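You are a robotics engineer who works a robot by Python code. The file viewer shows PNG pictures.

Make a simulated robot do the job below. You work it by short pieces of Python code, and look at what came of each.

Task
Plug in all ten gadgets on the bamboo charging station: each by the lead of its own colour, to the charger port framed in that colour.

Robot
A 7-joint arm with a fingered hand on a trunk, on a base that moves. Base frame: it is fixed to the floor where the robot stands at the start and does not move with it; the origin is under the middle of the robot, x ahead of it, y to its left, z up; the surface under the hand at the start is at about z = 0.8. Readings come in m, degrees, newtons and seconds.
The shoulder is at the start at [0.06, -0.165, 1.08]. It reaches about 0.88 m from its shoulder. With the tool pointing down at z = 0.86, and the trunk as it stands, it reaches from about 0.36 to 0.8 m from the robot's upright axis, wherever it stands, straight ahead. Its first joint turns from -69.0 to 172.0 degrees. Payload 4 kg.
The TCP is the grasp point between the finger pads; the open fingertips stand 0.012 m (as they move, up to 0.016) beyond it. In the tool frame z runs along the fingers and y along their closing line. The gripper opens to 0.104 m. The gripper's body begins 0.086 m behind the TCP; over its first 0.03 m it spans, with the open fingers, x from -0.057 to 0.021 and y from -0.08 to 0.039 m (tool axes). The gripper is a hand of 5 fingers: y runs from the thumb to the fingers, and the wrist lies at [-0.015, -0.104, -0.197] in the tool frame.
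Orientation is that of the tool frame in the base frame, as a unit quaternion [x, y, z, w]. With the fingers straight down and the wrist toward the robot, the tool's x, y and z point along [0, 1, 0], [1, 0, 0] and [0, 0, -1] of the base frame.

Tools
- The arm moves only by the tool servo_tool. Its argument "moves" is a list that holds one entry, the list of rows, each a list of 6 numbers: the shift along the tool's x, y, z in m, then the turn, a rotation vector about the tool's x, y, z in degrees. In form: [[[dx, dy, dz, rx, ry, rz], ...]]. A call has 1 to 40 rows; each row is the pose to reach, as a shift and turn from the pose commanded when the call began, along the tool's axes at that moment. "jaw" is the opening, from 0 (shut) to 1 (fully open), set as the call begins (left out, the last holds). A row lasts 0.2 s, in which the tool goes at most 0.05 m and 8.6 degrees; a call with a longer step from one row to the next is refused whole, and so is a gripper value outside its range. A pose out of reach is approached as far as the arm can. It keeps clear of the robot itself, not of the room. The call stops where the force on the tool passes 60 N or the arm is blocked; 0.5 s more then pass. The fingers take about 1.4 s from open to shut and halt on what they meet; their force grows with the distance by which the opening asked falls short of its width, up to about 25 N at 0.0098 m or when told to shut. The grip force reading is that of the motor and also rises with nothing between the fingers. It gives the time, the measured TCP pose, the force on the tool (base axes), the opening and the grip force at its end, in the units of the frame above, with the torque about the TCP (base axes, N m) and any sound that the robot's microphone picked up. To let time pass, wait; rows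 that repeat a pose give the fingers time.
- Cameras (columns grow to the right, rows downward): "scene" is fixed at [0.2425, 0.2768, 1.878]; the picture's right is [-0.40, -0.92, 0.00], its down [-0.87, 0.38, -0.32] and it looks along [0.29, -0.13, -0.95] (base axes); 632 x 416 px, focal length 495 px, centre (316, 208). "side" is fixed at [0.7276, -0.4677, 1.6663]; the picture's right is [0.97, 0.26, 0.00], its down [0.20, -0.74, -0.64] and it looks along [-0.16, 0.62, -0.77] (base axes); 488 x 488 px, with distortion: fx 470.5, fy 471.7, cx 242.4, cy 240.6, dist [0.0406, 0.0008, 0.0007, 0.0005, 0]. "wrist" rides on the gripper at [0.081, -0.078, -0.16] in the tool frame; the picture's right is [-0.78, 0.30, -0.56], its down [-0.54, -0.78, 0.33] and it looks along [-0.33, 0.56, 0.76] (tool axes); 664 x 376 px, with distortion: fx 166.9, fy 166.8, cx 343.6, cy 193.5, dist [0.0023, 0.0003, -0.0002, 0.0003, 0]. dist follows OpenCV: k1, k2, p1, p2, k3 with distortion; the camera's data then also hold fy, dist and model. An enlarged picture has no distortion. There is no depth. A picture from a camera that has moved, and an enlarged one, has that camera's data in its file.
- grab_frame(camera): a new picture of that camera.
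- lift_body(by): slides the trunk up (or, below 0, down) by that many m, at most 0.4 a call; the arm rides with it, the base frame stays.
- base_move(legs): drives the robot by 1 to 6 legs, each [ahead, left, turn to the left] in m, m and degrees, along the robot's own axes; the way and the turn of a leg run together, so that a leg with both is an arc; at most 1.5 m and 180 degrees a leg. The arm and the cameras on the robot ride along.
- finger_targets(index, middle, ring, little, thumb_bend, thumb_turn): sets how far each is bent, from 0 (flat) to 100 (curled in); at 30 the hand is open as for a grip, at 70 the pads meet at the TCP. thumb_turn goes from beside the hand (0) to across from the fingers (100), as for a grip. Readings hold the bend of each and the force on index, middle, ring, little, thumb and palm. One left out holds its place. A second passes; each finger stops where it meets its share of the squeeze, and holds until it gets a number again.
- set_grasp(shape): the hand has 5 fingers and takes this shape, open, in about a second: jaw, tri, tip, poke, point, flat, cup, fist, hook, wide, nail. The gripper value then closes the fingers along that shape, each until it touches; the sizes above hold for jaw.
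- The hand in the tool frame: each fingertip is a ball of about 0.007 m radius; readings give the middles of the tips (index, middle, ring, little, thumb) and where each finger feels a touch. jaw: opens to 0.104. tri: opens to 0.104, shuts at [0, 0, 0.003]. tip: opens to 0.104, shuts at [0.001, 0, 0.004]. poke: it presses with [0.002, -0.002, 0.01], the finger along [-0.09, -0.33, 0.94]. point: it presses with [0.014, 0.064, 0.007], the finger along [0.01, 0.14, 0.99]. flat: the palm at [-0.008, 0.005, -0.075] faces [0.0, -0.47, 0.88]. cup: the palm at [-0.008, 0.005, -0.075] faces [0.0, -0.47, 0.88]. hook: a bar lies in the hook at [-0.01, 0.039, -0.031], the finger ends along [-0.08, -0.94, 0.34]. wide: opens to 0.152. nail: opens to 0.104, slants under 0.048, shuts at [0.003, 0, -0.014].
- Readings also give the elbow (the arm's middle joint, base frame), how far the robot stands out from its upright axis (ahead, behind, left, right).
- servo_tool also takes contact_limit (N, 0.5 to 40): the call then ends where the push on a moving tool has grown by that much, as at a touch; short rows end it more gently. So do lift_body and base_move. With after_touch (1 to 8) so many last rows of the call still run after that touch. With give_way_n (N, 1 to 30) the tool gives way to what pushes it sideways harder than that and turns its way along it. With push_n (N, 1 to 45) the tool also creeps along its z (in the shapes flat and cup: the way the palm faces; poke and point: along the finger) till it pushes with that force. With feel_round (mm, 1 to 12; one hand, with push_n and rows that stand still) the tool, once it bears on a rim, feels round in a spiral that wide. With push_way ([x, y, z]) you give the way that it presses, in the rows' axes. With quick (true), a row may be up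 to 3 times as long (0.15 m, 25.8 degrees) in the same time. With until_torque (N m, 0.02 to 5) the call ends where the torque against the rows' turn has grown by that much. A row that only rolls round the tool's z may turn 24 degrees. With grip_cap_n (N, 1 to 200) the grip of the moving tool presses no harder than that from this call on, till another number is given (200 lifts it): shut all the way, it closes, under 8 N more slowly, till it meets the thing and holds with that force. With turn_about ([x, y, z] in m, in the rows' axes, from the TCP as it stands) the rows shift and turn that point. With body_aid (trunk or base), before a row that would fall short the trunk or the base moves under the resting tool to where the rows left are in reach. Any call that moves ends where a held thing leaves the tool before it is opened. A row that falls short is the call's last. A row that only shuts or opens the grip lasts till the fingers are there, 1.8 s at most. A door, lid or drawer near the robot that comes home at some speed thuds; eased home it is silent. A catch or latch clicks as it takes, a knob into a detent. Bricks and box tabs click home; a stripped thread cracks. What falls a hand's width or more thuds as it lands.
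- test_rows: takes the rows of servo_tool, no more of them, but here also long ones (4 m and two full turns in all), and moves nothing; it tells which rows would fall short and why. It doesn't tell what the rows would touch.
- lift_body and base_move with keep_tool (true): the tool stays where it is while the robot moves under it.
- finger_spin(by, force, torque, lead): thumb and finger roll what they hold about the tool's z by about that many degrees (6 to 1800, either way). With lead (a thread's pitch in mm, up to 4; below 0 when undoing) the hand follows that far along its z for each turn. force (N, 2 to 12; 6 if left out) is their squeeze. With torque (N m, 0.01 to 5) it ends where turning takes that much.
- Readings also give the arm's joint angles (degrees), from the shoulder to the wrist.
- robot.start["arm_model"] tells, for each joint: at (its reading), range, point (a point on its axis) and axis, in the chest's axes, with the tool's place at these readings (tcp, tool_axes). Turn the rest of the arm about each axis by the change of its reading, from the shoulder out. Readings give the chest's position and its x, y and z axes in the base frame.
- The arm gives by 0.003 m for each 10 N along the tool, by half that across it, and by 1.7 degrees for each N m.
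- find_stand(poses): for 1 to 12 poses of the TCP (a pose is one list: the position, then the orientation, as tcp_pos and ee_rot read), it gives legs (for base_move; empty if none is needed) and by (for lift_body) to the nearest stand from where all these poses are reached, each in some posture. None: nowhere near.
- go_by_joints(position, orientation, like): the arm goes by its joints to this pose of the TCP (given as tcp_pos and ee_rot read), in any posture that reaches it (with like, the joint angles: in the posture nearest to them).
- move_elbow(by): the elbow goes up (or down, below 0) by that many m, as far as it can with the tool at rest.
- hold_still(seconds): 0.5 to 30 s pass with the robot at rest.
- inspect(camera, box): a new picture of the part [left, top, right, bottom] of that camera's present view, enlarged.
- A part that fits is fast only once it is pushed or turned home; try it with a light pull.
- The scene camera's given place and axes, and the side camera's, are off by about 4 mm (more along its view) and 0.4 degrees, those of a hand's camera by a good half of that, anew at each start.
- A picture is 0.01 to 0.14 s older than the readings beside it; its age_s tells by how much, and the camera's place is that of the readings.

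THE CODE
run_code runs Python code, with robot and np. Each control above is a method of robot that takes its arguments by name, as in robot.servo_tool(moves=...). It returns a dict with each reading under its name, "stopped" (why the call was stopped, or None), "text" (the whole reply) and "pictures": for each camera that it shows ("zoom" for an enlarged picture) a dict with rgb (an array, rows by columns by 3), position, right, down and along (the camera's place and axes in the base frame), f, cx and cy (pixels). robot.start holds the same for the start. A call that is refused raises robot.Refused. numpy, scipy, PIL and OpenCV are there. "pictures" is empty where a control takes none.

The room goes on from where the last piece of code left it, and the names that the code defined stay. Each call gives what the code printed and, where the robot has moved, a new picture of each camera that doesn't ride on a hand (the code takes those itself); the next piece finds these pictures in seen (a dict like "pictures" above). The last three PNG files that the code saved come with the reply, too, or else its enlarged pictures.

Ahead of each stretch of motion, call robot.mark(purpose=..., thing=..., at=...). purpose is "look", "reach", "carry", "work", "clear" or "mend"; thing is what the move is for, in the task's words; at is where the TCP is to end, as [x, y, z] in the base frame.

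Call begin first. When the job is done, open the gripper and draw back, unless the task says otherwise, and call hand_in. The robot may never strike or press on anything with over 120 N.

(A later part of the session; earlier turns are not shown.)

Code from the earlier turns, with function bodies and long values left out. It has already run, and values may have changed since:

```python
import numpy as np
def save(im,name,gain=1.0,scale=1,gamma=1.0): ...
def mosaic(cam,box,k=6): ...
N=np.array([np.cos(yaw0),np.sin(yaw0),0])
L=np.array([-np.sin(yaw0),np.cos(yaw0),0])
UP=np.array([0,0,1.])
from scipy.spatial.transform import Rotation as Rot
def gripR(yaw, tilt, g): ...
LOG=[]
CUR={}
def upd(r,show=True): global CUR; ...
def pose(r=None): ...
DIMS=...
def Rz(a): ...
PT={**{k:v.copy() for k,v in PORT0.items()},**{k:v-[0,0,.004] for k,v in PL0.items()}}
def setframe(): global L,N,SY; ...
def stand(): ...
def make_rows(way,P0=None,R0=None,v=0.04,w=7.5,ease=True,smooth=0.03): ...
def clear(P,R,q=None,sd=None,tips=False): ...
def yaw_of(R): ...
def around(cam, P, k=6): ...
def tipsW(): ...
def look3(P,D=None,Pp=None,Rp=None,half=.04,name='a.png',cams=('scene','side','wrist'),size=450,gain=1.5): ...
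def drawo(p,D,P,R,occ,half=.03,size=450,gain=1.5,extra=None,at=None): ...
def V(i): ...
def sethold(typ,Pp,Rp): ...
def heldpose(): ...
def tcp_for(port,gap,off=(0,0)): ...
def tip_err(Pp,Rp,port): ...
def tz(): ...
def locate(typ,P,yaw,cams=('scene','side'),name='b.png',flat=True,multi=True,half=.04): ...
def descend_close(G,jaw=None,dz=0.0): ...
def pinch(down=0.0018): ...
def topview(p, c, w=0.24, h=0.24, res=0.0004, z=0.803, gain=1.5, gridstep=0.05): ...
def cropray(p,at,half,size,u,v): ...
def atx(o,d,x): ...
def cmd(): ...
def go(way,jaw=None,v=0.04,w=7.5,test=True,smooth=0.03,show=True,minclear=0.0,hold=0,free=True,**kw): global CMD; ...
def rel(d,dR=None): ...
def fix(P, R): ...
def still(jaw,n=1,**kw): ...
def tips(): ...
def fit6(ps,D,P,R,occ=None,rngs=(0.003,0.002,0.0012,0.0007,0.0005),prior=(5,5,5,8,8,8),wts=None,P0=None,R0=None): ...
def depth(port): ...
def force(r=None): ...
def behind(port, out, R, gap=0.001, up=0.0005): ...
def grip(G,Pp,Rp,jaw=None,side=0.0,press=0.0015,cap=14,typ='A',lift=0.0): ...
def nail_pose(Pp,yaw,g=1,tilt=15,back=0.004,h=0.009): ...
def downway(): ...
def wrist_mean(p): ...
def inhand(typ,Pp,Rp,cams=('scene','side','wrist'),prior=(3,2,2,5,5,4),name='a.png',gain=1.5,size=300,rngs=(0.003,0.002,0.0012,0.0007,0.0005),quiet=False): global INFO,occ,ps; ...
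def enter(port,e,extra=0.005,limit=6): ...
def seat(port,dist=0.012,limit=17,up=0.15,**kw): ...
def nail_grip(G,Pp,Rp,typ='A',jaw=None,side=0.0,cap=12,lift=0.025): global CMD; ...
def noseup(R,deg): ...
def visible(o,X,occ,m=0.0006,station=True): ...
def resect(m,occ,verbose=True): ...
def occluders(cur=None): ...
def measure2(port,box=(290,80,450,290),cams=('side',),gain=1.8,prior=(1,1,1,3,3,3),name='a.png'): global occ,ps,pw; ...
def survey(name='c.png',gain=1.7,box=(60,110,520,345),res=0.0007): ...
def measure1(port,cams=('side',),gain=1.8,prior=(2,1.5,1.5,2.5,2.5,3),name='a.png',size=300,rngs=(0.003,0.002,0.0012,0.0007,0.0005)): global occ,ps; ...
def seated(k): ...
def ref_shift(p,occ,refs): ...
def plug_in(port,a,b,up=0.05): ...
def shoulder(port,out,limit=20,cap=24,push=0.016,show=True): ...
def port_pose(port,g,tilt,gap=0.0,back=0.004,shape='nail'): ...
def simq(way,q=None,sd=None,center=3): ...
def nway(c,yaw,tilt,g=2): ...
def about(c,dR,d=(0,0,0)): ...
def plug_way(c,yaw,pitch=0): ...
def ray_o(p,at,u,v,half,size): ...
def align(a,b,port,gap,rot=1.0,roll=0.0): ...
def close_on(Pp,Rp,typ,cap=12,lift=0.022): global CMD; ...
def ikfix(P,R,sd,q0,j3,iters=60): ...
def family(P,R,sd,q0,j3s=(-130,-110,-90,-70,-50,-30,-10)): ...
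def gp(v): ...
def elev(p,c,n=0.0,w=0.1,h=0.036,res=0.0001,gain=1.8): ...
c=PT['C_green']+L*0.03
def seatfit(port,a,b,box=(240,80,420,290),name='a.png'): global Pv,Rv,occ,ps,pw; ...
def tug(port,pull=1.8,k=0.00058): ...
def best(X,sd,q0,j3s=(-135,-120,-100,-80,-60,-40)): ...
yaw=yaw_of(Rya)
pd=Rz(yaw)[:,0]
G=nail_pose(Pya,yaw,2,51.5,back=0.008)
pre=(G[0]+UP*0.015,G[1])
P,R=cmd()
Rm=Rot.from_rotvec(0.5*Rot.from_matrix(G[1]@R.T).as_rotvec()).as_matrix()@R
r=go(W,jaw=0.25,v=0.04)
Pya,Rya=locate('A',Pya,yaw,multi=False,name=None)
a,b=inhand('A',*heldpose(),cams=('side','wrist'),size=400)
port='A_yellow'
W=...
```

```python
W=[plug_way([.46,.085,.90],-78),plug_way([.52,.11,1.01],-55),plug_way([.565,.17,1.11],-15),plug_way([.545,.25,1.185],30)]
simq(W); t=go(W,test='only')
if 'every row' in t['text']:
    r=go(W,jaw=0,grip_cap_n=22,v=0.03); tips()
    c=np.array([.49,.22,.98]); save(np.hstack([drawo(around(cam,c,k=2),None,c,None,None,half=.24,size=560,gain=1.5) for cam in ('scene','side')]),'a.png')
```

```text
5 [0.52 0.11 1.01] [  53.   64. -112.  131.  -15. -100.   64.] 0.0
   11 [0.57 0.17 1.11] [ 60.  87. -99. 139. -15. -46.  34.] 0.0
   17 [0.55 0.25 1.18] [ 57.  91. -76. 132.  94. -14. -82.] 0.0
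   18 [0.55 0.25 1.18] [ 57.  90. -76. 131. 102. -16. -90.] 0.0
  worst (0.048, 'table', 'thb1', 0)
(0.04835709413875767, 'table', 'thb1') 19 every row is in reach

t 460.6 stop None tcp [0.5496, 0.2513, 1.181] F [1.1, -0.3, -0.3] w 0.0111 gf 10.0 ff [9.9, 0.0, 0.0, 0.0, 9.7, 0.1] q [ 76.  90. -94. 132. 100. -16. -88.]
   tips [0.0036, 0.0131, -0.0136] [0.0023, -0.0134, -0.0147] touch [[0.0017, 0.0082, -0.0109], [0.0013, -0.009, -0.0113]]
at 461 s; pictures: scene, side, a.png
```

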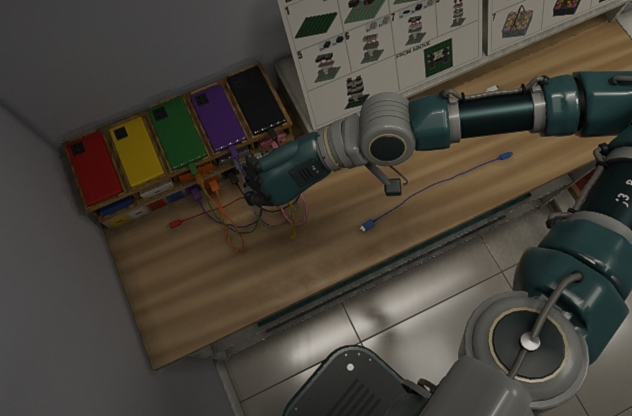

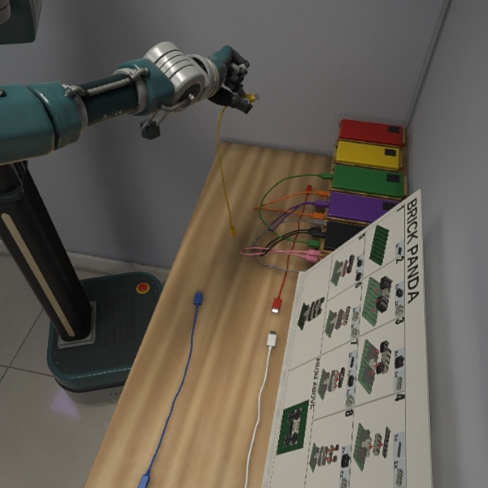

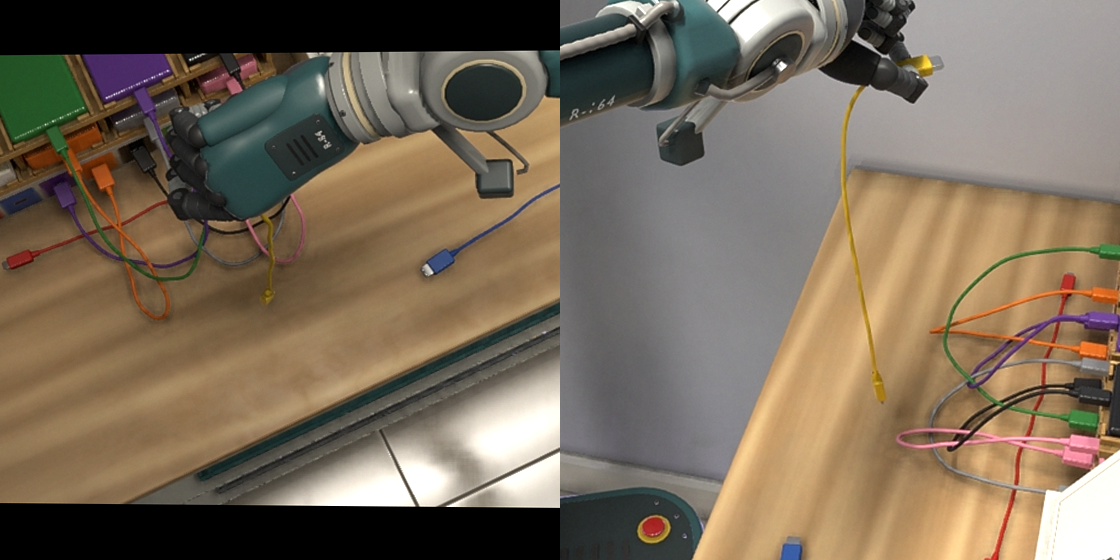

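```python
def tri(obs):
    A=np.zeros((3,3)); y=np.zeros(3)
    for o,d in obs: M=np.eye(3)-np.outer(d,d); A+=M; y+=M@o
    return np.linalg.solve(A,y)
c=np.array([.49,.22,.98]); pp=[around(cam,c,k=2) for cam in ('scene','side')]
X=tri([ray_o(pp[0],c,268,296,.24,560),ray_o(pp[1],c,878-560,385,.24,560)]); print(X)
ps=[around(cam,X) for cam in ('scene','side')]; res=[]
for yw in range(0,180,30):
    Rq=Rz(yw)@Rot.from_euler('y',90,degrees=True).as_matrix()
    a_,b_,info=fit6(ps,DIMS['C'],X,Rq,occluders(),rngs=(0.004,0.003,0.002,0.0012,0.0007),prior=(8,8,8,30,15,15)); res.append((info['good'].mean(),a_,b_))
s,a_,b_=max(res,key=lambda z:z[0]); print(s,a_,'axis',b_[:,0],'width axis yaw',np.degrees(np.arctan2(b_[1,1],b_[0,1])))
save(np.hstack([drawo(p,DIMS['C'],a_,b_,None,half=.03,size=400,gain=1.7) for p in ps]),'a.png')
a,b=inhand('A',*heldpose(),cams=('side','wrist'),size=400,name='b.png',prior=(2,2,2,6,8,4)); print((tipsW()[[0,4]]-a)@b*1e3)
```

```text
[0.5181 0.2293 0.8422]
0.07 [0.5184 0.2245 0.8444] axis [ 0.0252 -0.1765 -0.984 ] width axis yaw 61.79819373492071
held [0.5462 0.2493 1.1843] [28.5  5.8  1.9] good [0.73 0.94] [108, 49] sd [0.23 0.93 0.63 0.95 0.71 1.03] sh [ 0.1  -0.18 -0.25] moved [0.9 0.2 0.6]
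[[ -8.9953  12.7255   3.3557]
 [ -8.2558 -13.7841   4.7142]]
at 465 s; pictures: a.png, b.png
```

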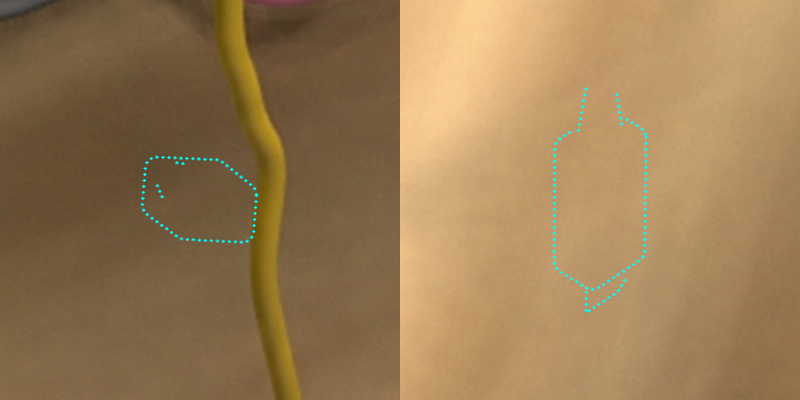

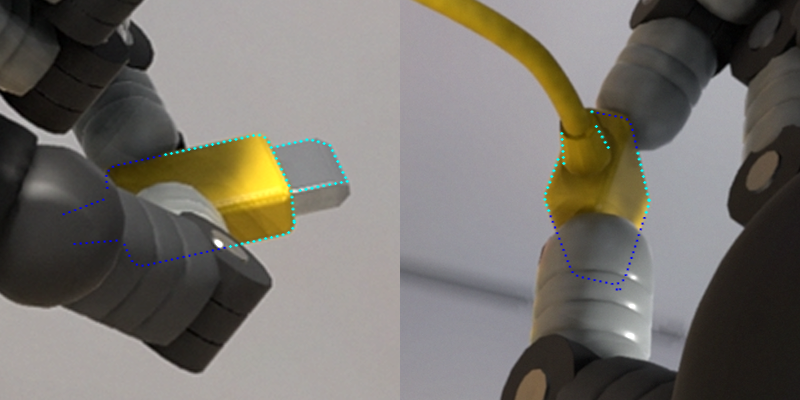

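```python
sethold('A',a,b)
r=upd(robot.base_move(legs=[[0,0,17]])); CMD=None; print(stand(),r['robot x, y, heading'],r.get('heard')); tips()
Pt=tcp_for(port,0.018)
W=[plug_way([.485,.395,1.165],66),plug_way([.495,.44,1.12],70),plug_way([.525,.50,1.02],60),plug_way([.575,.53,.92],32),plug_way([.63,.55,.855],6),Pt]
print(heldpose()[0]); simq(W); t=go(W,test='only')
c=np.array([.49,.35,.98]); save(np.hstack([drawo(around(cam,c,k=2),None,c,None,None,half=.24,size=560,gain=1.5) for cam in ('scene','side')]),'a.png')
```

```text
t 468.3 stop None tcp [0.5226, 0.3887, 1.1821] F [0.9, 0.8, -0.8] w 0.0113 gf 10.2 ff [9.6, 0.0, 0.1, 0.0, 9.7, 0.0] q [ 76.  90. -94. 132. 100. -16. -87.]
(0.0638, 0.2262, np.float64(41.688256265991626), 1.3965) [0.0621, 0.2253, 41.6] None
   tips [0.0036, 0.0131, -0.0136] [0.0023, -0.0134, -0.0147] touch [[0.0015, 0.0083, -0.0108], [0.0005, -0.0093, -0.0107]]
[0.5199 0.3858 1.1854]
   5 [0.5  0.46 1.09] [  63.   69.  -87.  111.  125.  -31. -125.] 0.0
   11 [0.58 0.53 0.92] [  71.   42. -123.   87.  126.   18. -101.] 0.0
   17 [0.67 0.56 0.83] [  55.   22. -111.   49.  150.   24. -108.] 0.0
  worst (0.006, 'wall', 'ipip', 17)
(0.006438331166484368, 'wall', 'ipip') 18 every row is in reach
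at 469 s; pictures: scene, side, a.png
```

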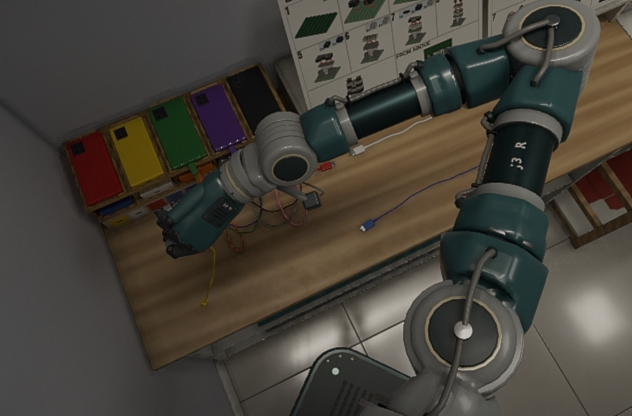

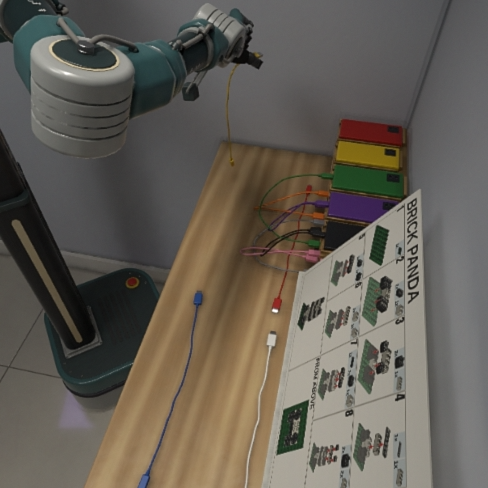

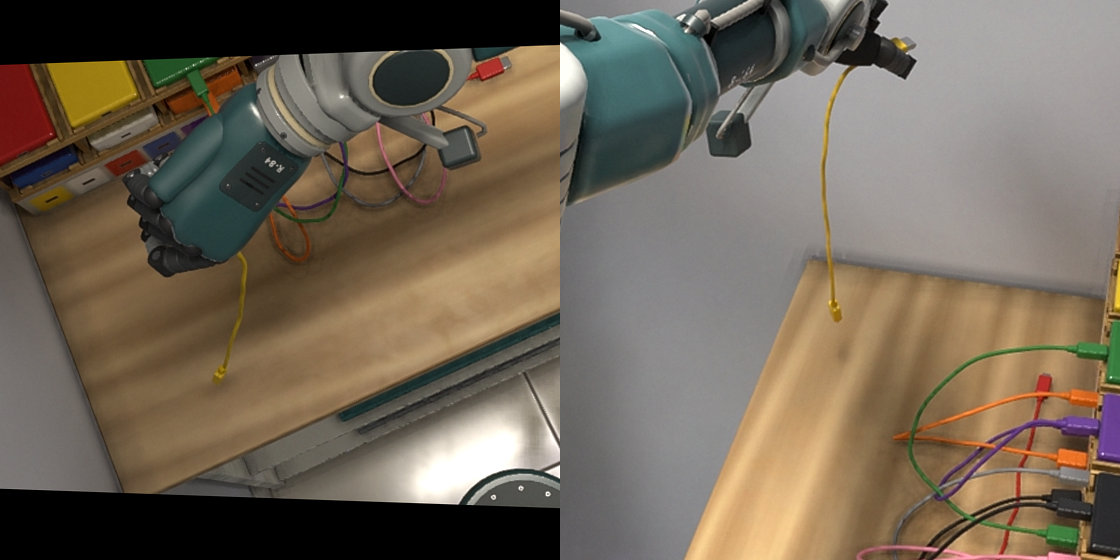

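```python
r=go([plug_way([.49,.392,1.172],64)],v=0.006,w=3)
r=go([plug_way([.49,.398,1.146],68)],v=0.002,w=2)
c=np.array([.47,.34,.85]); pp=[around(cam,c,k=3) for cam in ('scene','side')]
save(np.hstack([drawo(p,None,c,None,None,half=.12,size=500,gain=1.5) for p in pp]),'a.png')
```

```text
t 472.7 stop None tcp [0.4918, 0.3986, 1.1685] F [0.4, -0.9, -0.2] w 0.0111 gf 9.7 ff [8.6, 0.0, 0.0, 0.0, 8.5, 0.0] q [  76.   85.  -92.  126.  125.  -34. -116.]
t 475.8 stop None tcp [0.4903, 0.4034, 1.1424] F [0.0, -0.6, -0.4] w 0.0111 gf 9.6 ff [8.5, 0.1, 0.1, 0.1, 8.6, 0.1] q [  73.   82.  -92.  122.  130.  -34. -125.]
at 476 s; pictures: scene, side, a.png
```

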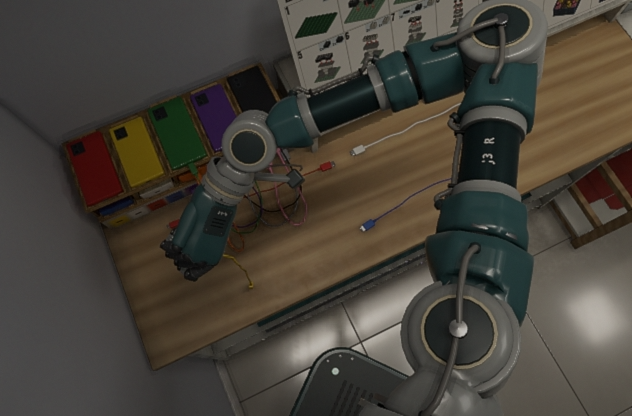

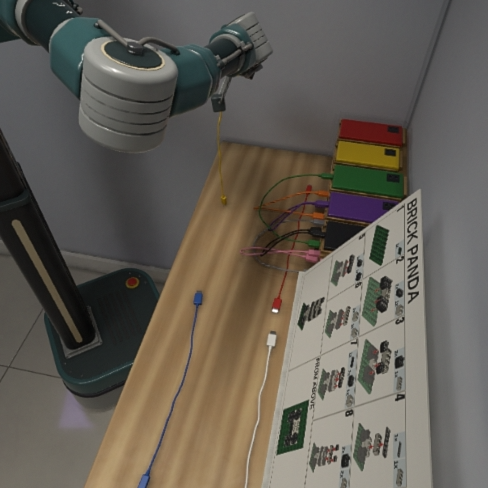

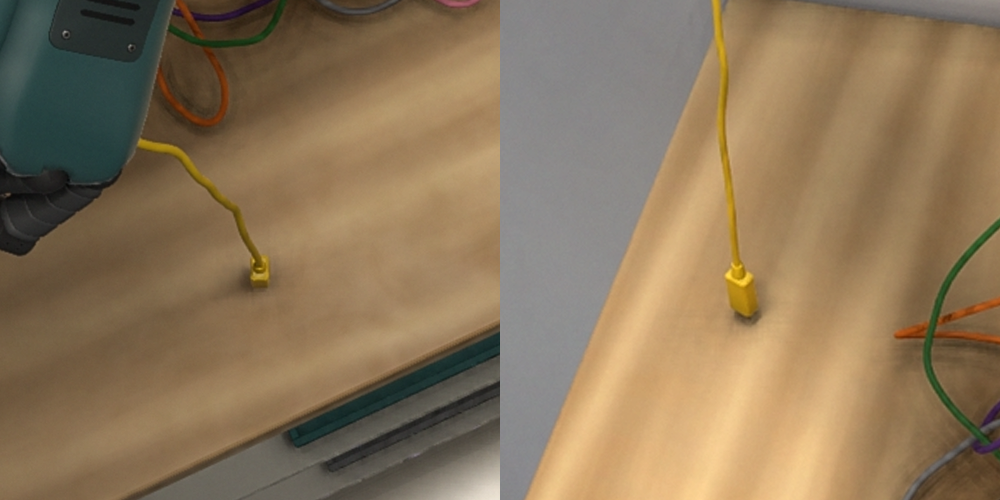

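```python
W=[plug_way([.503,.44,1.11],70),plug_way([.527,.50,1.02],60),plug_way([.575,.53,.92],32),plug_way([.63,.55,.855],6),tcp_for(port,0.018)]
r=go(W,v=0.02,w=5); tips()
a,b=measure2(port,box=(270,80,450,290),prior=(1.5,1.5,1.5,4,6,4)); print(clear(*tcp_for(port,-0.0085))[:3]); survey();
```

```text
t 481.3 stop None tcp [0.6746, 0.556, 0.8233] F [-0.2, -2.0, -0.1] w 0.0107 gf 16.6 ff [12.7, 0.1, 0.1, 0.0, 10.7, 0.1] q [  54.   24. -109.   51.  151.   25. -111.]
   tips [0.0039, 0.0135, -0.0127] [0.0035, -0.0152, -0.0152] touch [[0.0014, 0.0085, -0.0107], [0.0012, -0.0097, -0.0103]]
resect [ 0.02  0.95  0.1  -0.77  0.52 -0.47] edges 19 good 0.74 ports 1
read [-17.     0.32  -2.1 ] pred [-16.09   0.96  -1.06] fit [-18.41   0.72  -2.58] [ 2.6 -1.6  3.4] [0.43 0.8 ] [54, 131]
[(0.0009320831818110178, 'station', 'lit1'), (0.004997953197580287, 'wall', 'ipip'), (0.03434498901810113, 'table', 'thb1')]
at 481 s; pictures: scene, side, a.png, c.png
```

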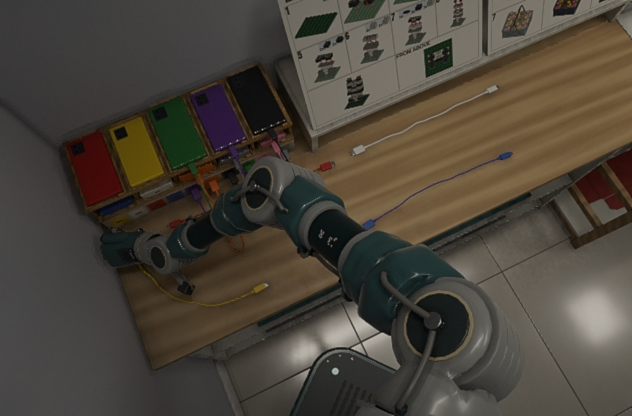

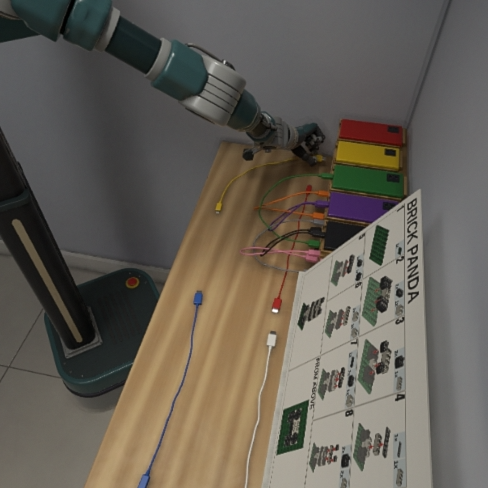

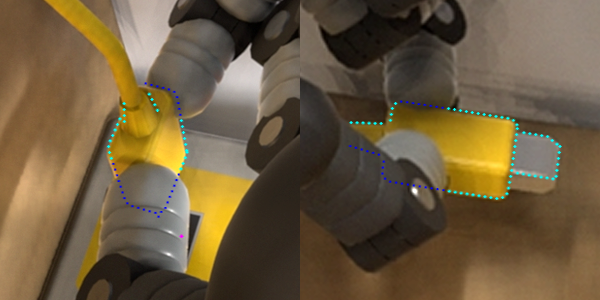

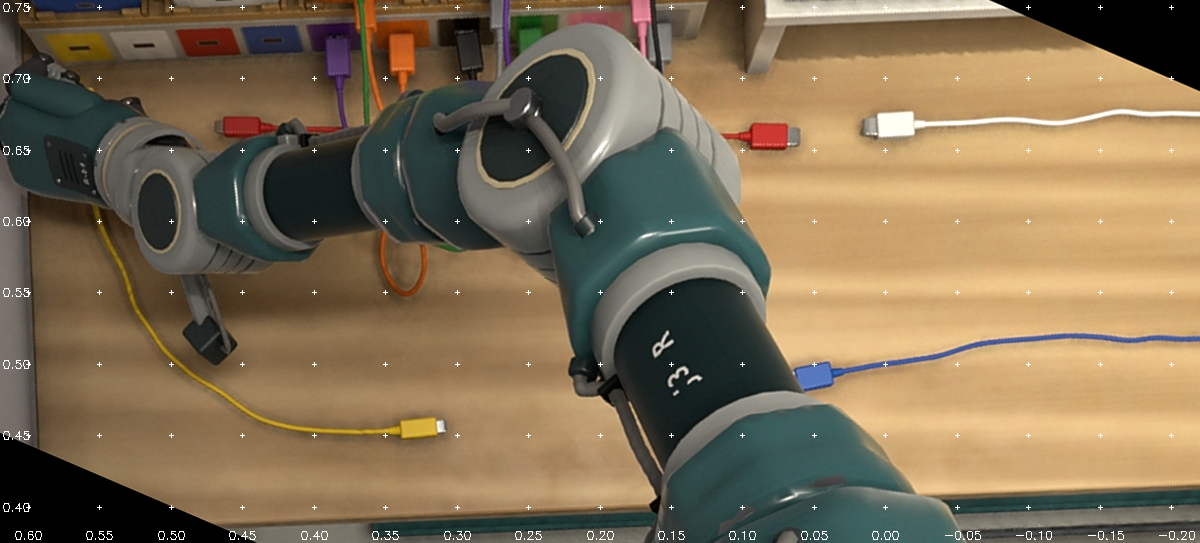

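```python
print(CUR['touch'],CUR['torque'])
m=mosaic('wrist',[200,20,520,370],3); save(m['rgb'],'a.png',gain=1.6)
look3(heldpose()[0]+L*0.015,half=.06,size=500,cams=('scene','side'),gain=2,name='b.png')
```

```text
[[0.0014, 0.0085, -0.0107], None, None, None, [0.0012, -0.0097, -0.0103]] [-0.03, -0.09, 0.04]
at 481 s; pictures: a.png, b.png
```

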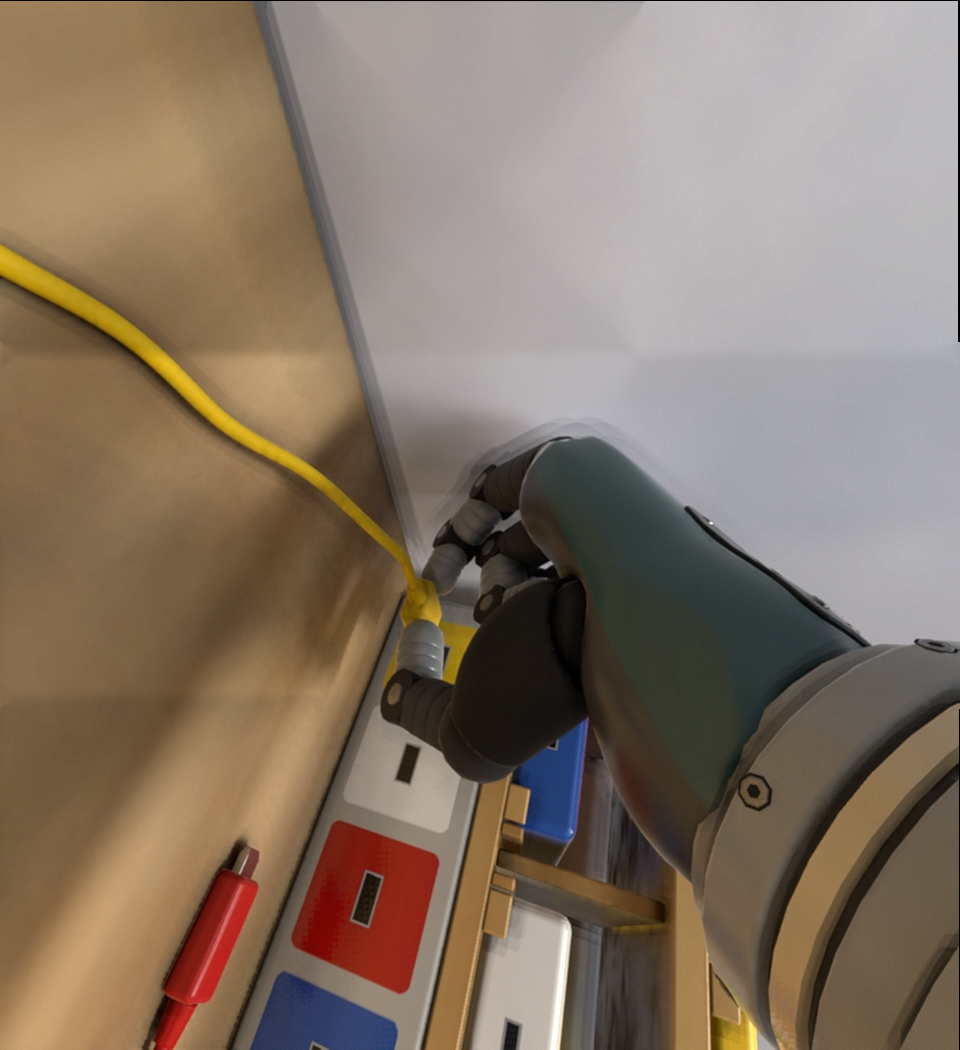

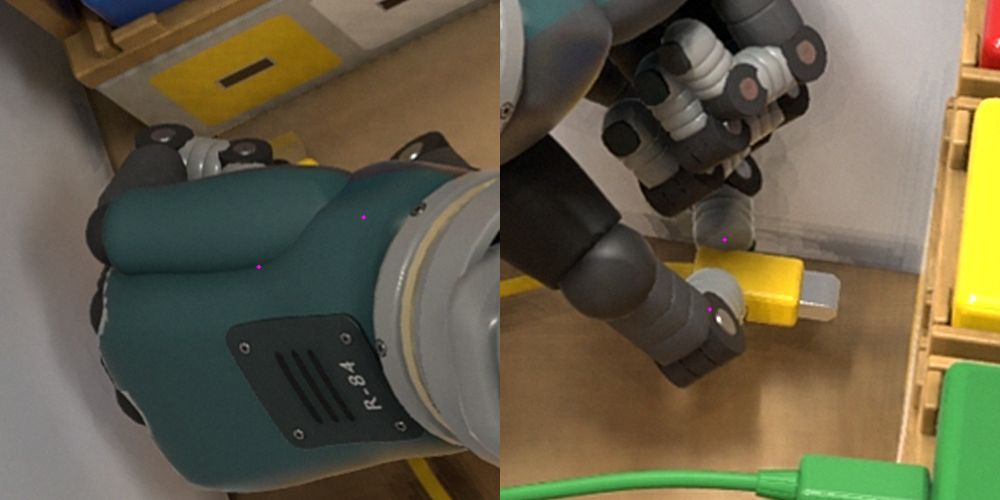

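```python
def align(a,b,port,gap,rot=1.0,roll=0.0,yaw=0.0,pitch=0.0):
    D=DIMS[port[0]]; Rpl=Rz(SY+yaw)@Rot.from_euler('y',-pitch,degrees=True).as_matrix()@Rot.from_euler('x',roll,degrees=True).as_matrix()
    if b[2,2]<0: Rpl=Rpl@np.diag([1,-1,-1.])
    dR=Rot.from_rotvec(rot*Rot.from_matrix(Rpl@b.T).as_rotvec()).as_matrix()
    tip=a+b[:,0]*(D['a']+D['sl']); Pm,Rm=pose(); Pc,Rc=cmd()
    Pn=PT[port]-N*gap+dR@(Pm-tip)
    return Pc+(Pn-Pm),dR@Rc
BOXL=(285,175,395,374)
a,b=measure2(port,box=BOXL,prior=(1.5,1.5,1.5,4,4,4),name='b.png')
robot.mark(purpose='work',thing='yellow charger plug into the yellow port',at=list(tcp_for(port,-0.0085)[0]))
r=go([align(a,b,port,0.004,rot=0.9,roll=3,yaw=3,pitch=-1)],v=0.004,w=2,test=False,free=False,minclear=-.005); print(force())
a,b=measure2(port,box=BOXL); print(clear(*fix(pose()[0]+N*.0125,pose()[1]))[:3])
```

```text
resect [-0.11  0.46 -0.91 -0.76  0.84 -1.21] edges 92 good 0.96 ports 2
read [-19.33   0.07  -3.62] pred [-19.49   0.5   -2.39] fit [-18.42   0.87  -2.68] [ 3.  -1.4  4. ] [0.67 0.72] [54, 131]
t 482.8 stop None tcp [0.686, 0.5568, 0.8264] F [0.3, 0.5, 0.2] w 0.0106 gf 9.6 ff [9.8, 0.1, 0.0, 0.1, 9.5, 0.1] q [  54.   24. -108.   48.  148.   21. -110.]
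[0.3 0.5 0.2]
resect [-0.47  1.39  0.69 -1.44  2.1  -0.28] edges 106 good 0.92 ports 2
read [-6.85  1.4  -0.77] pred [-4.49  2.    0.32] fit [-4.65  1.19  0.08] [ 4.9 -0.5  6.1] [0.8  0.72] [49, 125]
[(0.0018122793584312638, 'station', 'lit1'), (0.008712434593181466, 'wall', 'ipip'), (0.035113344507502926, 'table', 'thb1')]
at 483 s; pictures: scene, side, b.png, a.png
```

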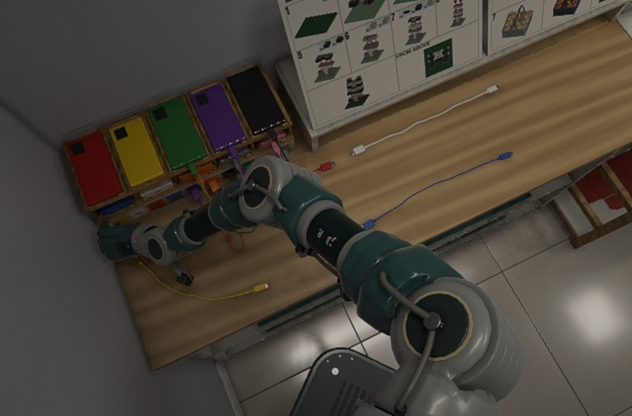

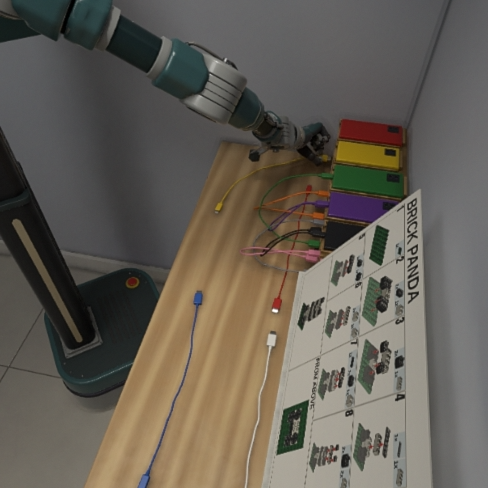

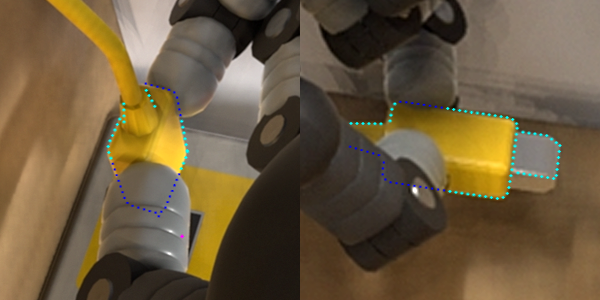

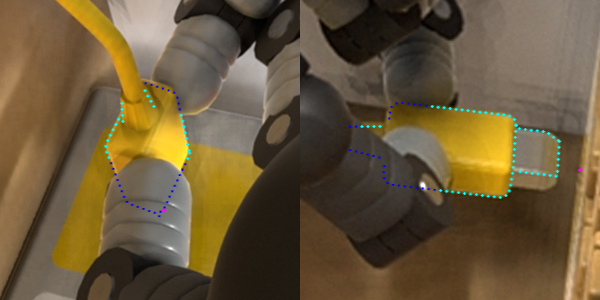

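```python
sethold('A',a,b); e=tip_err(a,b,port)*1e-3; tipc=a+b[:,0]*0.0217
dR=Rot.from_rotvec(-N*2.5,degrees=True).as_matrix(); c=-L*e[1]*0.95-UP*e[2]*.8
r=go([about(tipc,dR,c+N*0.0012),about(tipc,dR,c+N*(-e[0]+0.005))],v=0.002,w=1.5,smooth=0,contact_limit=5,test=False,minclear=-0.01,free=False)
print(depth(port),force(),r['torque']); tips()
a,b=measure2(port,box=BOXL)
p1=around('scene',PT[port]); save(drawo(p1,None,PT[port],None,None,half=.02,size=450,gain=2.6),'b.png')
```

```text
t 484.9 stop None tcp [0.696, 0.5557, 0.8261] F [-3.3, -0.4, 0.2] w 0.0107 gf 22.8 ff [18.1, 0.1, 0.0, 0.0, 18.1, 0.1] q [  56.   22. -112.   46.  154.   19. -114.]
[ 5.3  -0.19 -0.28] [-3.3 -0.3  0.2] [0.0, -0.04, -0.02]
   tips [0.0044, 0.0125, -0.0129] [0.0036, -0.0136, -0.0147] touch [[0.0028, 0.0079, -0.011], [0.0009, -0.0094, -0.0113]]
resect [-0.03 -0.3   1.23  0.16  2.28  0.23] edges 95 good 0.94 ports 1
read [ 5.3  -0.19 -0.28] pred [5.89 0.5  0.98] fit [ 4.16  0.32 -0.37] [ 5.2 -1.3  3.6] [0.88 0.57] [48, 89]
at 485 s; pictures: scene, side, a.png, b.png
```

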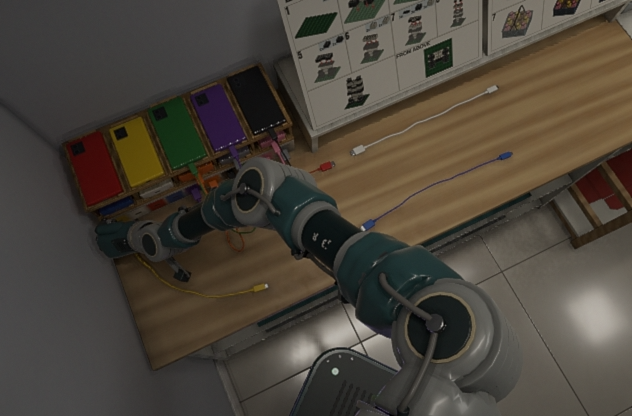

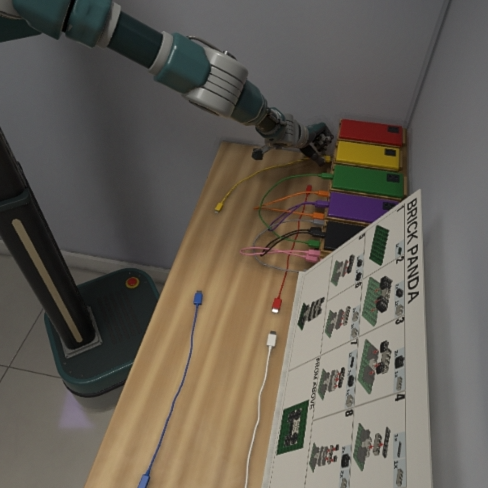

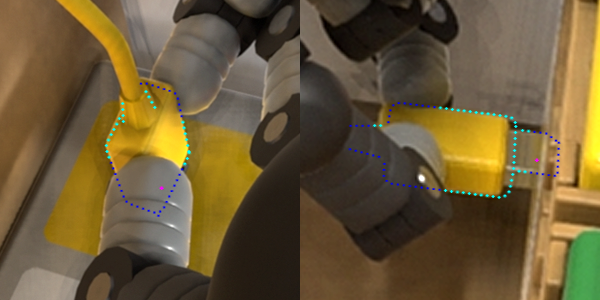

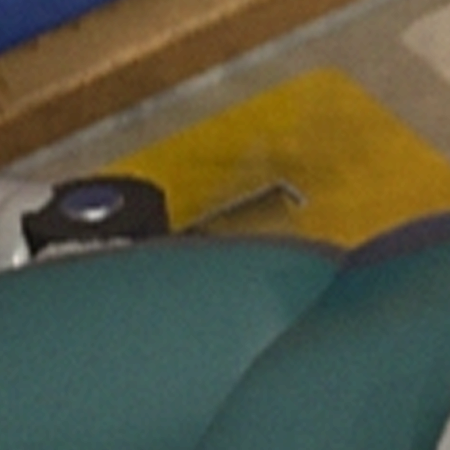

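```python
sethold('A',a-N*0.0013,b)
ok=seat(port,dist=0.012,limit=15,jaw=0,grip_cap_n=200,up=0.05); print(ok,CUR['finger forces'],CUR['torque'])
look3(PT[port]-N*.016+UP*.01,half=.04,size=450,cams=('side',),gain=1.8)
```

```text
t 487.1 stop None tcp [0.7021, 0.5573, 0.8256] F [-10.3, -0.8, 2.2] w 0.0106 gf 24.7 ff [23.7, 0.1, 0.0, 0.0, 24.1, 0.1] q [  56.   21. -110.   42.  151.   16. -112.]
  HEARD snap
   depth [ 9.01  1.75 -0.9 ] F [-10.3  -0.4   2.2]
   tips [0.0039, 0.0134, -0.013] [0.004, -0.0148, -0.0162] touch [[0.0033, 0.0074, -0.0094], [0.0023, -0.0089, -0.01]]
True [23.7, 0.1, 0.0, 0.0, 24.1, 0.1] [-0.02, -0.02, 0.01]
at 487 s; pictures: scene, side, a.png
```

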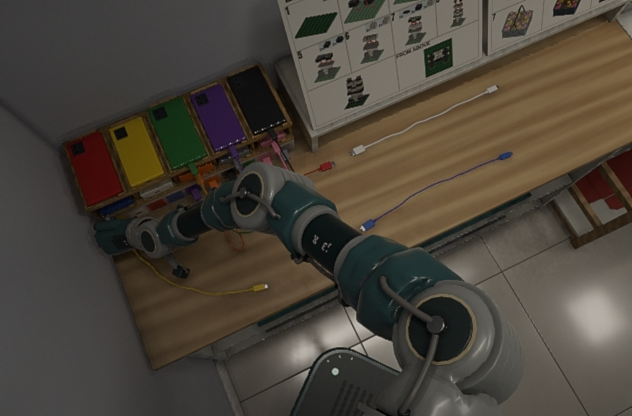

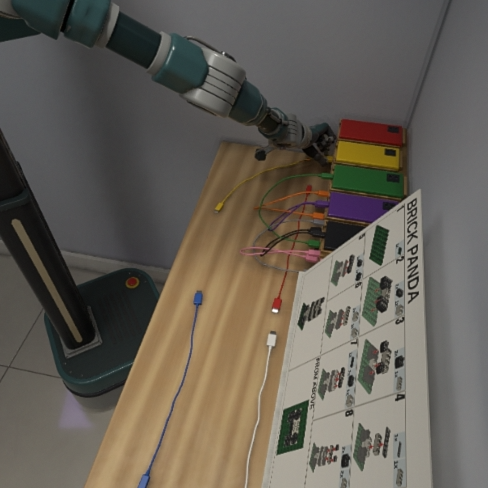

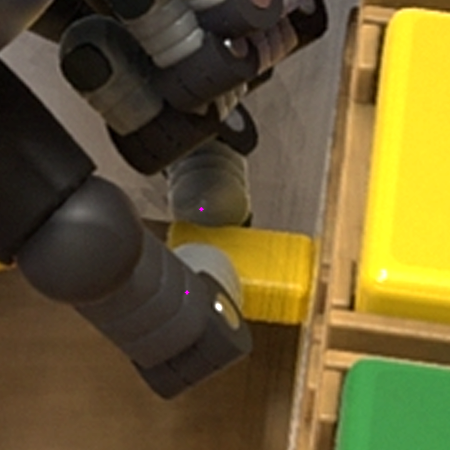

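```python
print(tug(port))
Pw,Rw=locate('A',[.666,-.006,0],92,name='b.png'); yaw=yaw_of(Rw)
print([(l['width'],l['fingertips'][0],l['fingertips'][4]) for l in LOG if l.get('shape')=='nail' and l['width']>0.03][:6])
# ledge check: project its model edges
E=[PT['A_yellow']+N*-0.036+L*(y-0.557)+UP*(z-0.8291) for y in np.arange(-0.1,0.1,0.01) for z in (.885,.915)]
c=np.array([.69,0,.88]); save(np.hstack([drawo(around(cam,c,k=3),None,c,None,None,half=.09,size=500,gain=1.3,extra=E) for cam in ('scene','side')]),'a.png')
```

```text
t 488.3 stop None tcp [0.7017, 0.557, 0.8261] F [-1.2, 1.1, -1.7] w 0.0103 gf 25.2 ff [21.7, 0.0, 0.1, 0.0, 20.6, 0.1] q [  56.   22. -111.   44.  153.   18. -113.]
   pull [-1.2  1.1 -1.7] [-0.4 -0.3  0.5]
t 489.0 stop None tcp [0.7024, 0.5542, 0.8266] F [1.4, 2.9, -1.9] w 0.0103 gf 24.8 ff [22.7, 0.1, 0.0, 0.0, 19.7, 0.0] q [  56.   22. -111.   45.  153.   19. -113.]
   pull [ 1.5  2.8 -1.9] [ 0.2 -3.1  1. ]
None
plug [ 0.6664 -0.0059  0.805 ] [92.8 -0.1 -1.8] [0.76 0.85] [190, 180]
[(0.0977, [0.0001, 0.0579, 0.0017], [-0.0006, -0.0586, 0.0019]), (0.0958, [0.0009, 0.0531, 0.0032], [-0.0004, -0.0558, 0.0022]), (0.0943, [-0.0009, 0.054, 0.0033], [0.0003, -0.0598, 0.0027]), (0.0978, [0.0007, 0.058, 0.0032], [0.0006, -0.0583, 0.0021])]
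at 489 s; pictures: scene, side, b.png, a.png
```

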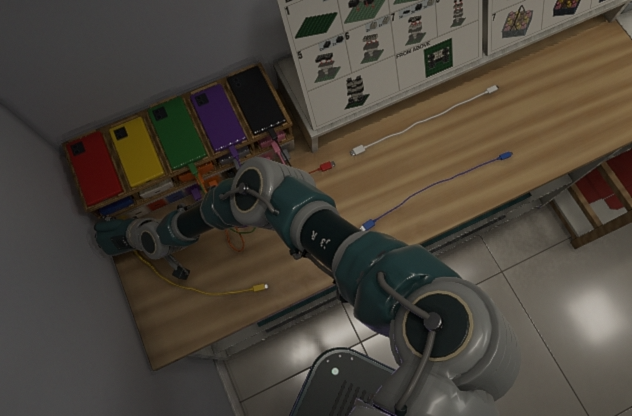

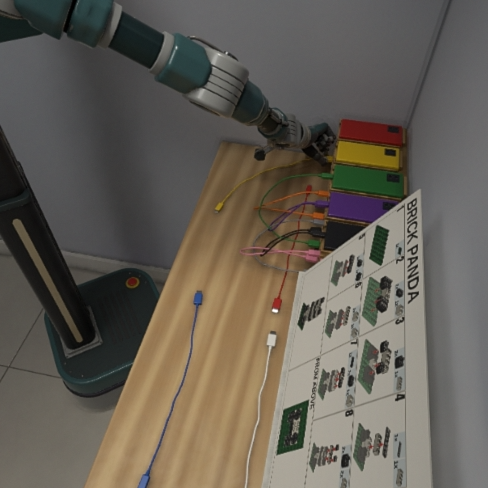

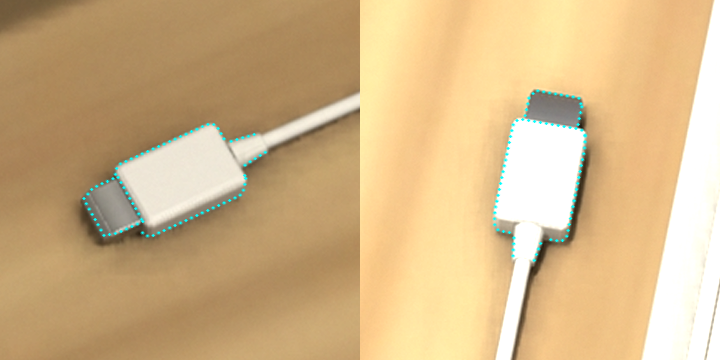

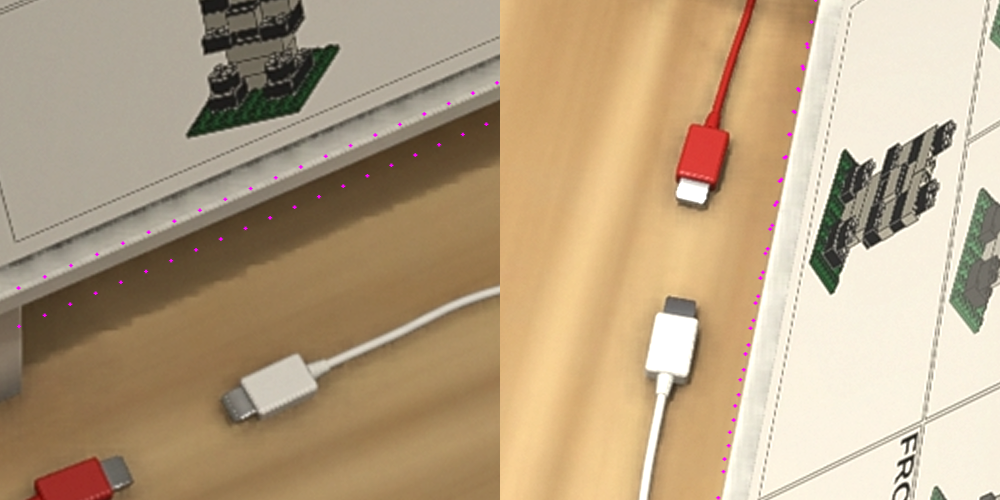

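```python
G=nail_pose(Pw-N*0.0075,yaw,1,18,back=0.004); l=Rz(yaw)[:,1]
P,R=cmd(); Rm=Rot.from_rotvec(0.5*Rot.from_matrix(G[1]@R.T).as_rotvec()).as_matrix()@R
W=[(P-N*0.012+UP*0.012-L*0.002,R),(P-N*0.06+UP*0.07-L*0.025,R),(P-N*0.12+UP*0.16-L*0.12,R),(np.array([.56,.2,1.0]),Rm),(G[0]-N*0.06+UP*0.09,G[1]),(G[0]-N*0.018+UP*0.03,G[1])]
simq(W+[G]); rows,PP,RR=make_rows(W+[G,nway([.55,.10,.82],60,18,1)],*cmd(),v=0.06,w=9,smooth=0.0); t=robot.test_rows(moves=[rows[:40]])['text']; print(t[:400])
if 'every row' in t:
    robot.mark(purpose='clear',thing='yellow lead',at=list(W[1][0]))
    r=still(0.185)
    r=go(W[:2],v=0.025,minclear=-0.005)
    robot.mark(purpose='reach',thing='white lead, charger plug',at=list(G[0]))
    r=go(W[2:],jaw=0.35,v=0.04,minclear=-0.002); tips()
    print((tipsW()[[0,4]]-Pw)@Rw*1e3)
    look3(Pw+UP*.05,DIMS['A'],None,None,half=.07,size=450) if False else None
    c=np.array([.68,-.01,.87]); save(np.hstack([drawo(around(cam,c,k=4),None,c,None,None,half=.075,size=500,gain=1.4) for cam in ('scene','side')]),'a.png')
```

```text
5 [0.59 0.44 0.98] [  79.   50. -129.  109.  164.   49. -126.] 0.03
   11 [0.57 0.26 1.  ] [  62.   85. -116.  127.  157.   48.  -98.] 0.0
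   17 [0.58 0.08 0.94] [  43.   96. -113.  111.  131.   35.  -28.] 0.0
   23 [ 0.65 -0.01  0.8 ] [  25.   74. -107.   64.   98.   30.   44.] 0.0
   24 [ 0.66 -0.01  0.79] [  23.   72. -105.   60.   95.   29.   47.] 0.0
  worst (0.004, 'ledge', 'iknk', 23)
would fall short: row 23 (row 23: joint 5 at its end (1 is at the shoulder); short by 0.005 m and 1.0 degrees; another posture of the arm reaches the last pose; with body_aid the robot looks for a place from which the rows are in reach)
fingertips at the last pose, as now bent (base frame): [[0.564, 0.097, 0.818], [0.537, 0.081, 0.858], [0.527, 0.067, 0.86], [0.52, 0.057, 0.861], [0.54, 0.109, 0.8
at 489 s; pictures: scene, side
```

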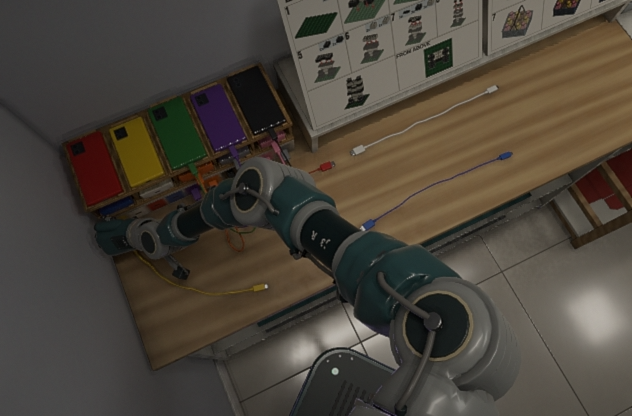

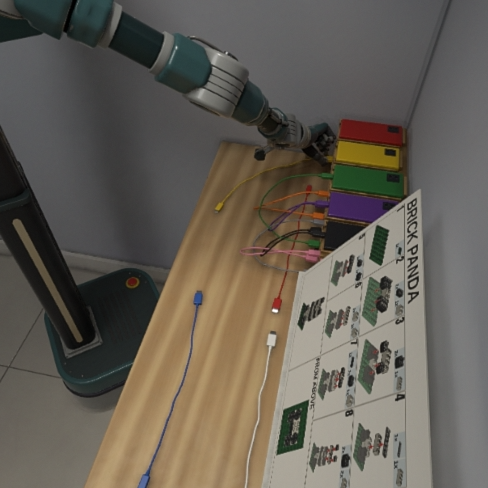

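```python
robot.mark(purpose='clear',thing='yellow lead',at=list(W[1][0]))
r=still(0.185)
r=go(W[:2],v=0.025,minclear=-0.005)
robot.mark(purpose='reach',thing='white lead, charger plug',at=list(G[0]))
r=go(W[2:],jaw=0.35,v=0.04,minclear=-0.002); tips()
print((tipsW()[[0,4]]-Pw)@Rw*1e3)
c=np.array([.68,-.01,.87]); save(np.hstack([drawo(around(cam,c,k=4),None,c,None,None,half=.075,size=500,gain=1.4) for cam in ('scene','side')]),'a.png')
```

```text
t 490.3 stop None tcp [0.7012, 0.5541, 0.8266] F [0.5, -3.5, -0.3] w 0.0186 gf 0.0 ff [4.9, 0.0, 0.1, 0.1, 0.1, 0.0] q [  56.   22. -111.   45.  153.   19. -113.]
t 492.2 stop None tcp [0.6435, 0.527, 0.897] F [-0.4, -0.6, -0.7] w 0.0201 gf 0.1 ff [0.0, 0.0, 0.0, 0.0, 0.1, 0.0] q [  81.   24. -147.   80.  165.   41.  -96.]
Traceback (most recent call last):
  File "code199", line 5, in <module>
    r=go(W[2:],jaw=0.35,v=0.04,minclear=-0.002); tips()
  File "code54", line 15, in go
    if 'every row is in reach' not in t['text']: raise RuntimeError(t['text'])
                                                 ^^^^^^^^^^^^^^^^^^^^^^^^^^^^^
RuntimeError: would fall short: row 1, 2, 3 (row 1: joint 3, 5 at its end (1 is at the shoulder); short by 0.011 m and 1.0 degrees; another posture of the arm reaches the last pose; with body_aid the robot looks for a place from which the rows are in reach)
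fingertips at the last pose, as now bent (base frame): [[0.656, -0.008, 0.842], [0.636, -0.03, 0.87], [0.634, -0.048, 0.873], [0.634, -0.061, 0.875], [0.622, -0.011, 0.842]]
at 492 s; pictures: scene, side
```

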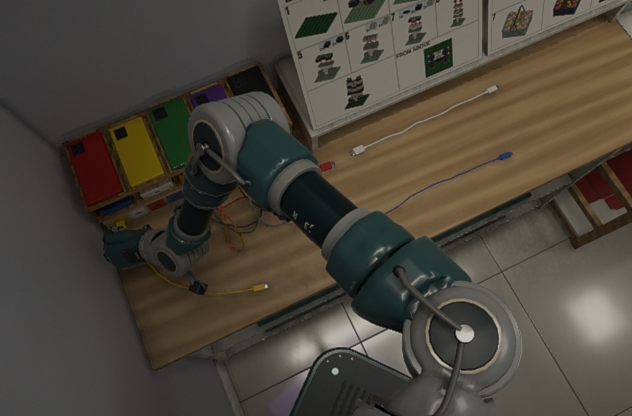

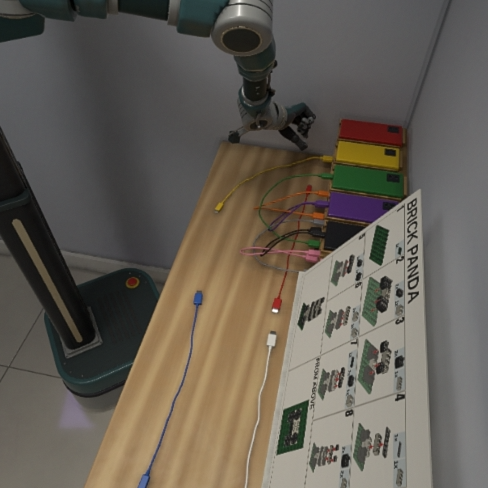

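```python
P,R=cmd()
for yw,tl,pos in ((5,30,[.63,.46,.99]),(15,35,[.63,.45,.99]),(15,20,[.62,.44,1.0]),(0,15,[.62,.44,1.0]),(25,30,[.62,.43,1.0])):
    W2=[(np.array(pos),gripR(yw,tl,2)),(np.array([.60,.22,1.01]),gripR(-35,8,2))]+W[4:]
    rows,PP,RR=make_rows(W2+[G],*cmd(),v=0.04,w=7.5,smooth=0.03); t=robot.test_rows(moves=[rows[:40]])['text']
    print(yw,tl,len(rows),min(clear(p,r)[0] for p,r in zip(PP[:-3],RR[:-3])),t[:150].split('\n')[0])
```

```text
5 30 21 (0.03883194149795187, 'ledge', 'ipip') would fall short: row 2, 3, 4, 5, 6, 7, 8, 9, 10, 11, 12, 13 (row 2: joint 3, 5 at its end (1 is at the shoulder); short by 0.04 m and 6.0 degrees; an
15 35 23 (0.038165642043810497, 'ledge', 'ipip') would fall short: row 6, 7, 8, 9, 10, 11, 12, 13, 14, 15 (row 6: joint 3, 5 at its end (1 is at the shoulder); short by 0.03 m and 7.0 degrees; anothe
15 20 23 (0.03814668010893148, 'ledge', 'ipip') would fall short: row 5, 6, 7, 8, 9, 10, 11, 12, 13, 14, 15 (row 5: joint 3, 5 at its end (1 is at the shoulder); short by 0.032 m and 6.0 degrees; an
0 15 22 (0.03860653599882931, 'ledge', 'ipip') would fall short: row 1, 2, 3, 4, 5, 6, 7, 8, 9, 10, 11, 12, 13, 14 (row 1: joint 3, 5 at its end (1 is at the shoulder); short by 0.016 m and 4.0 deg
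25 30 24 (0.03904155246111657, 'ledge', 'ipip') would fall short: row 6, 7, 8, 9, 10, 11, 12, 13, 14, 15, 16 (row 6: joint 3, 5 at its end (1 is at the shoulder); short by 0.008 m and 2.0 degrees; a
at 492 s; pictures: scene, side
```

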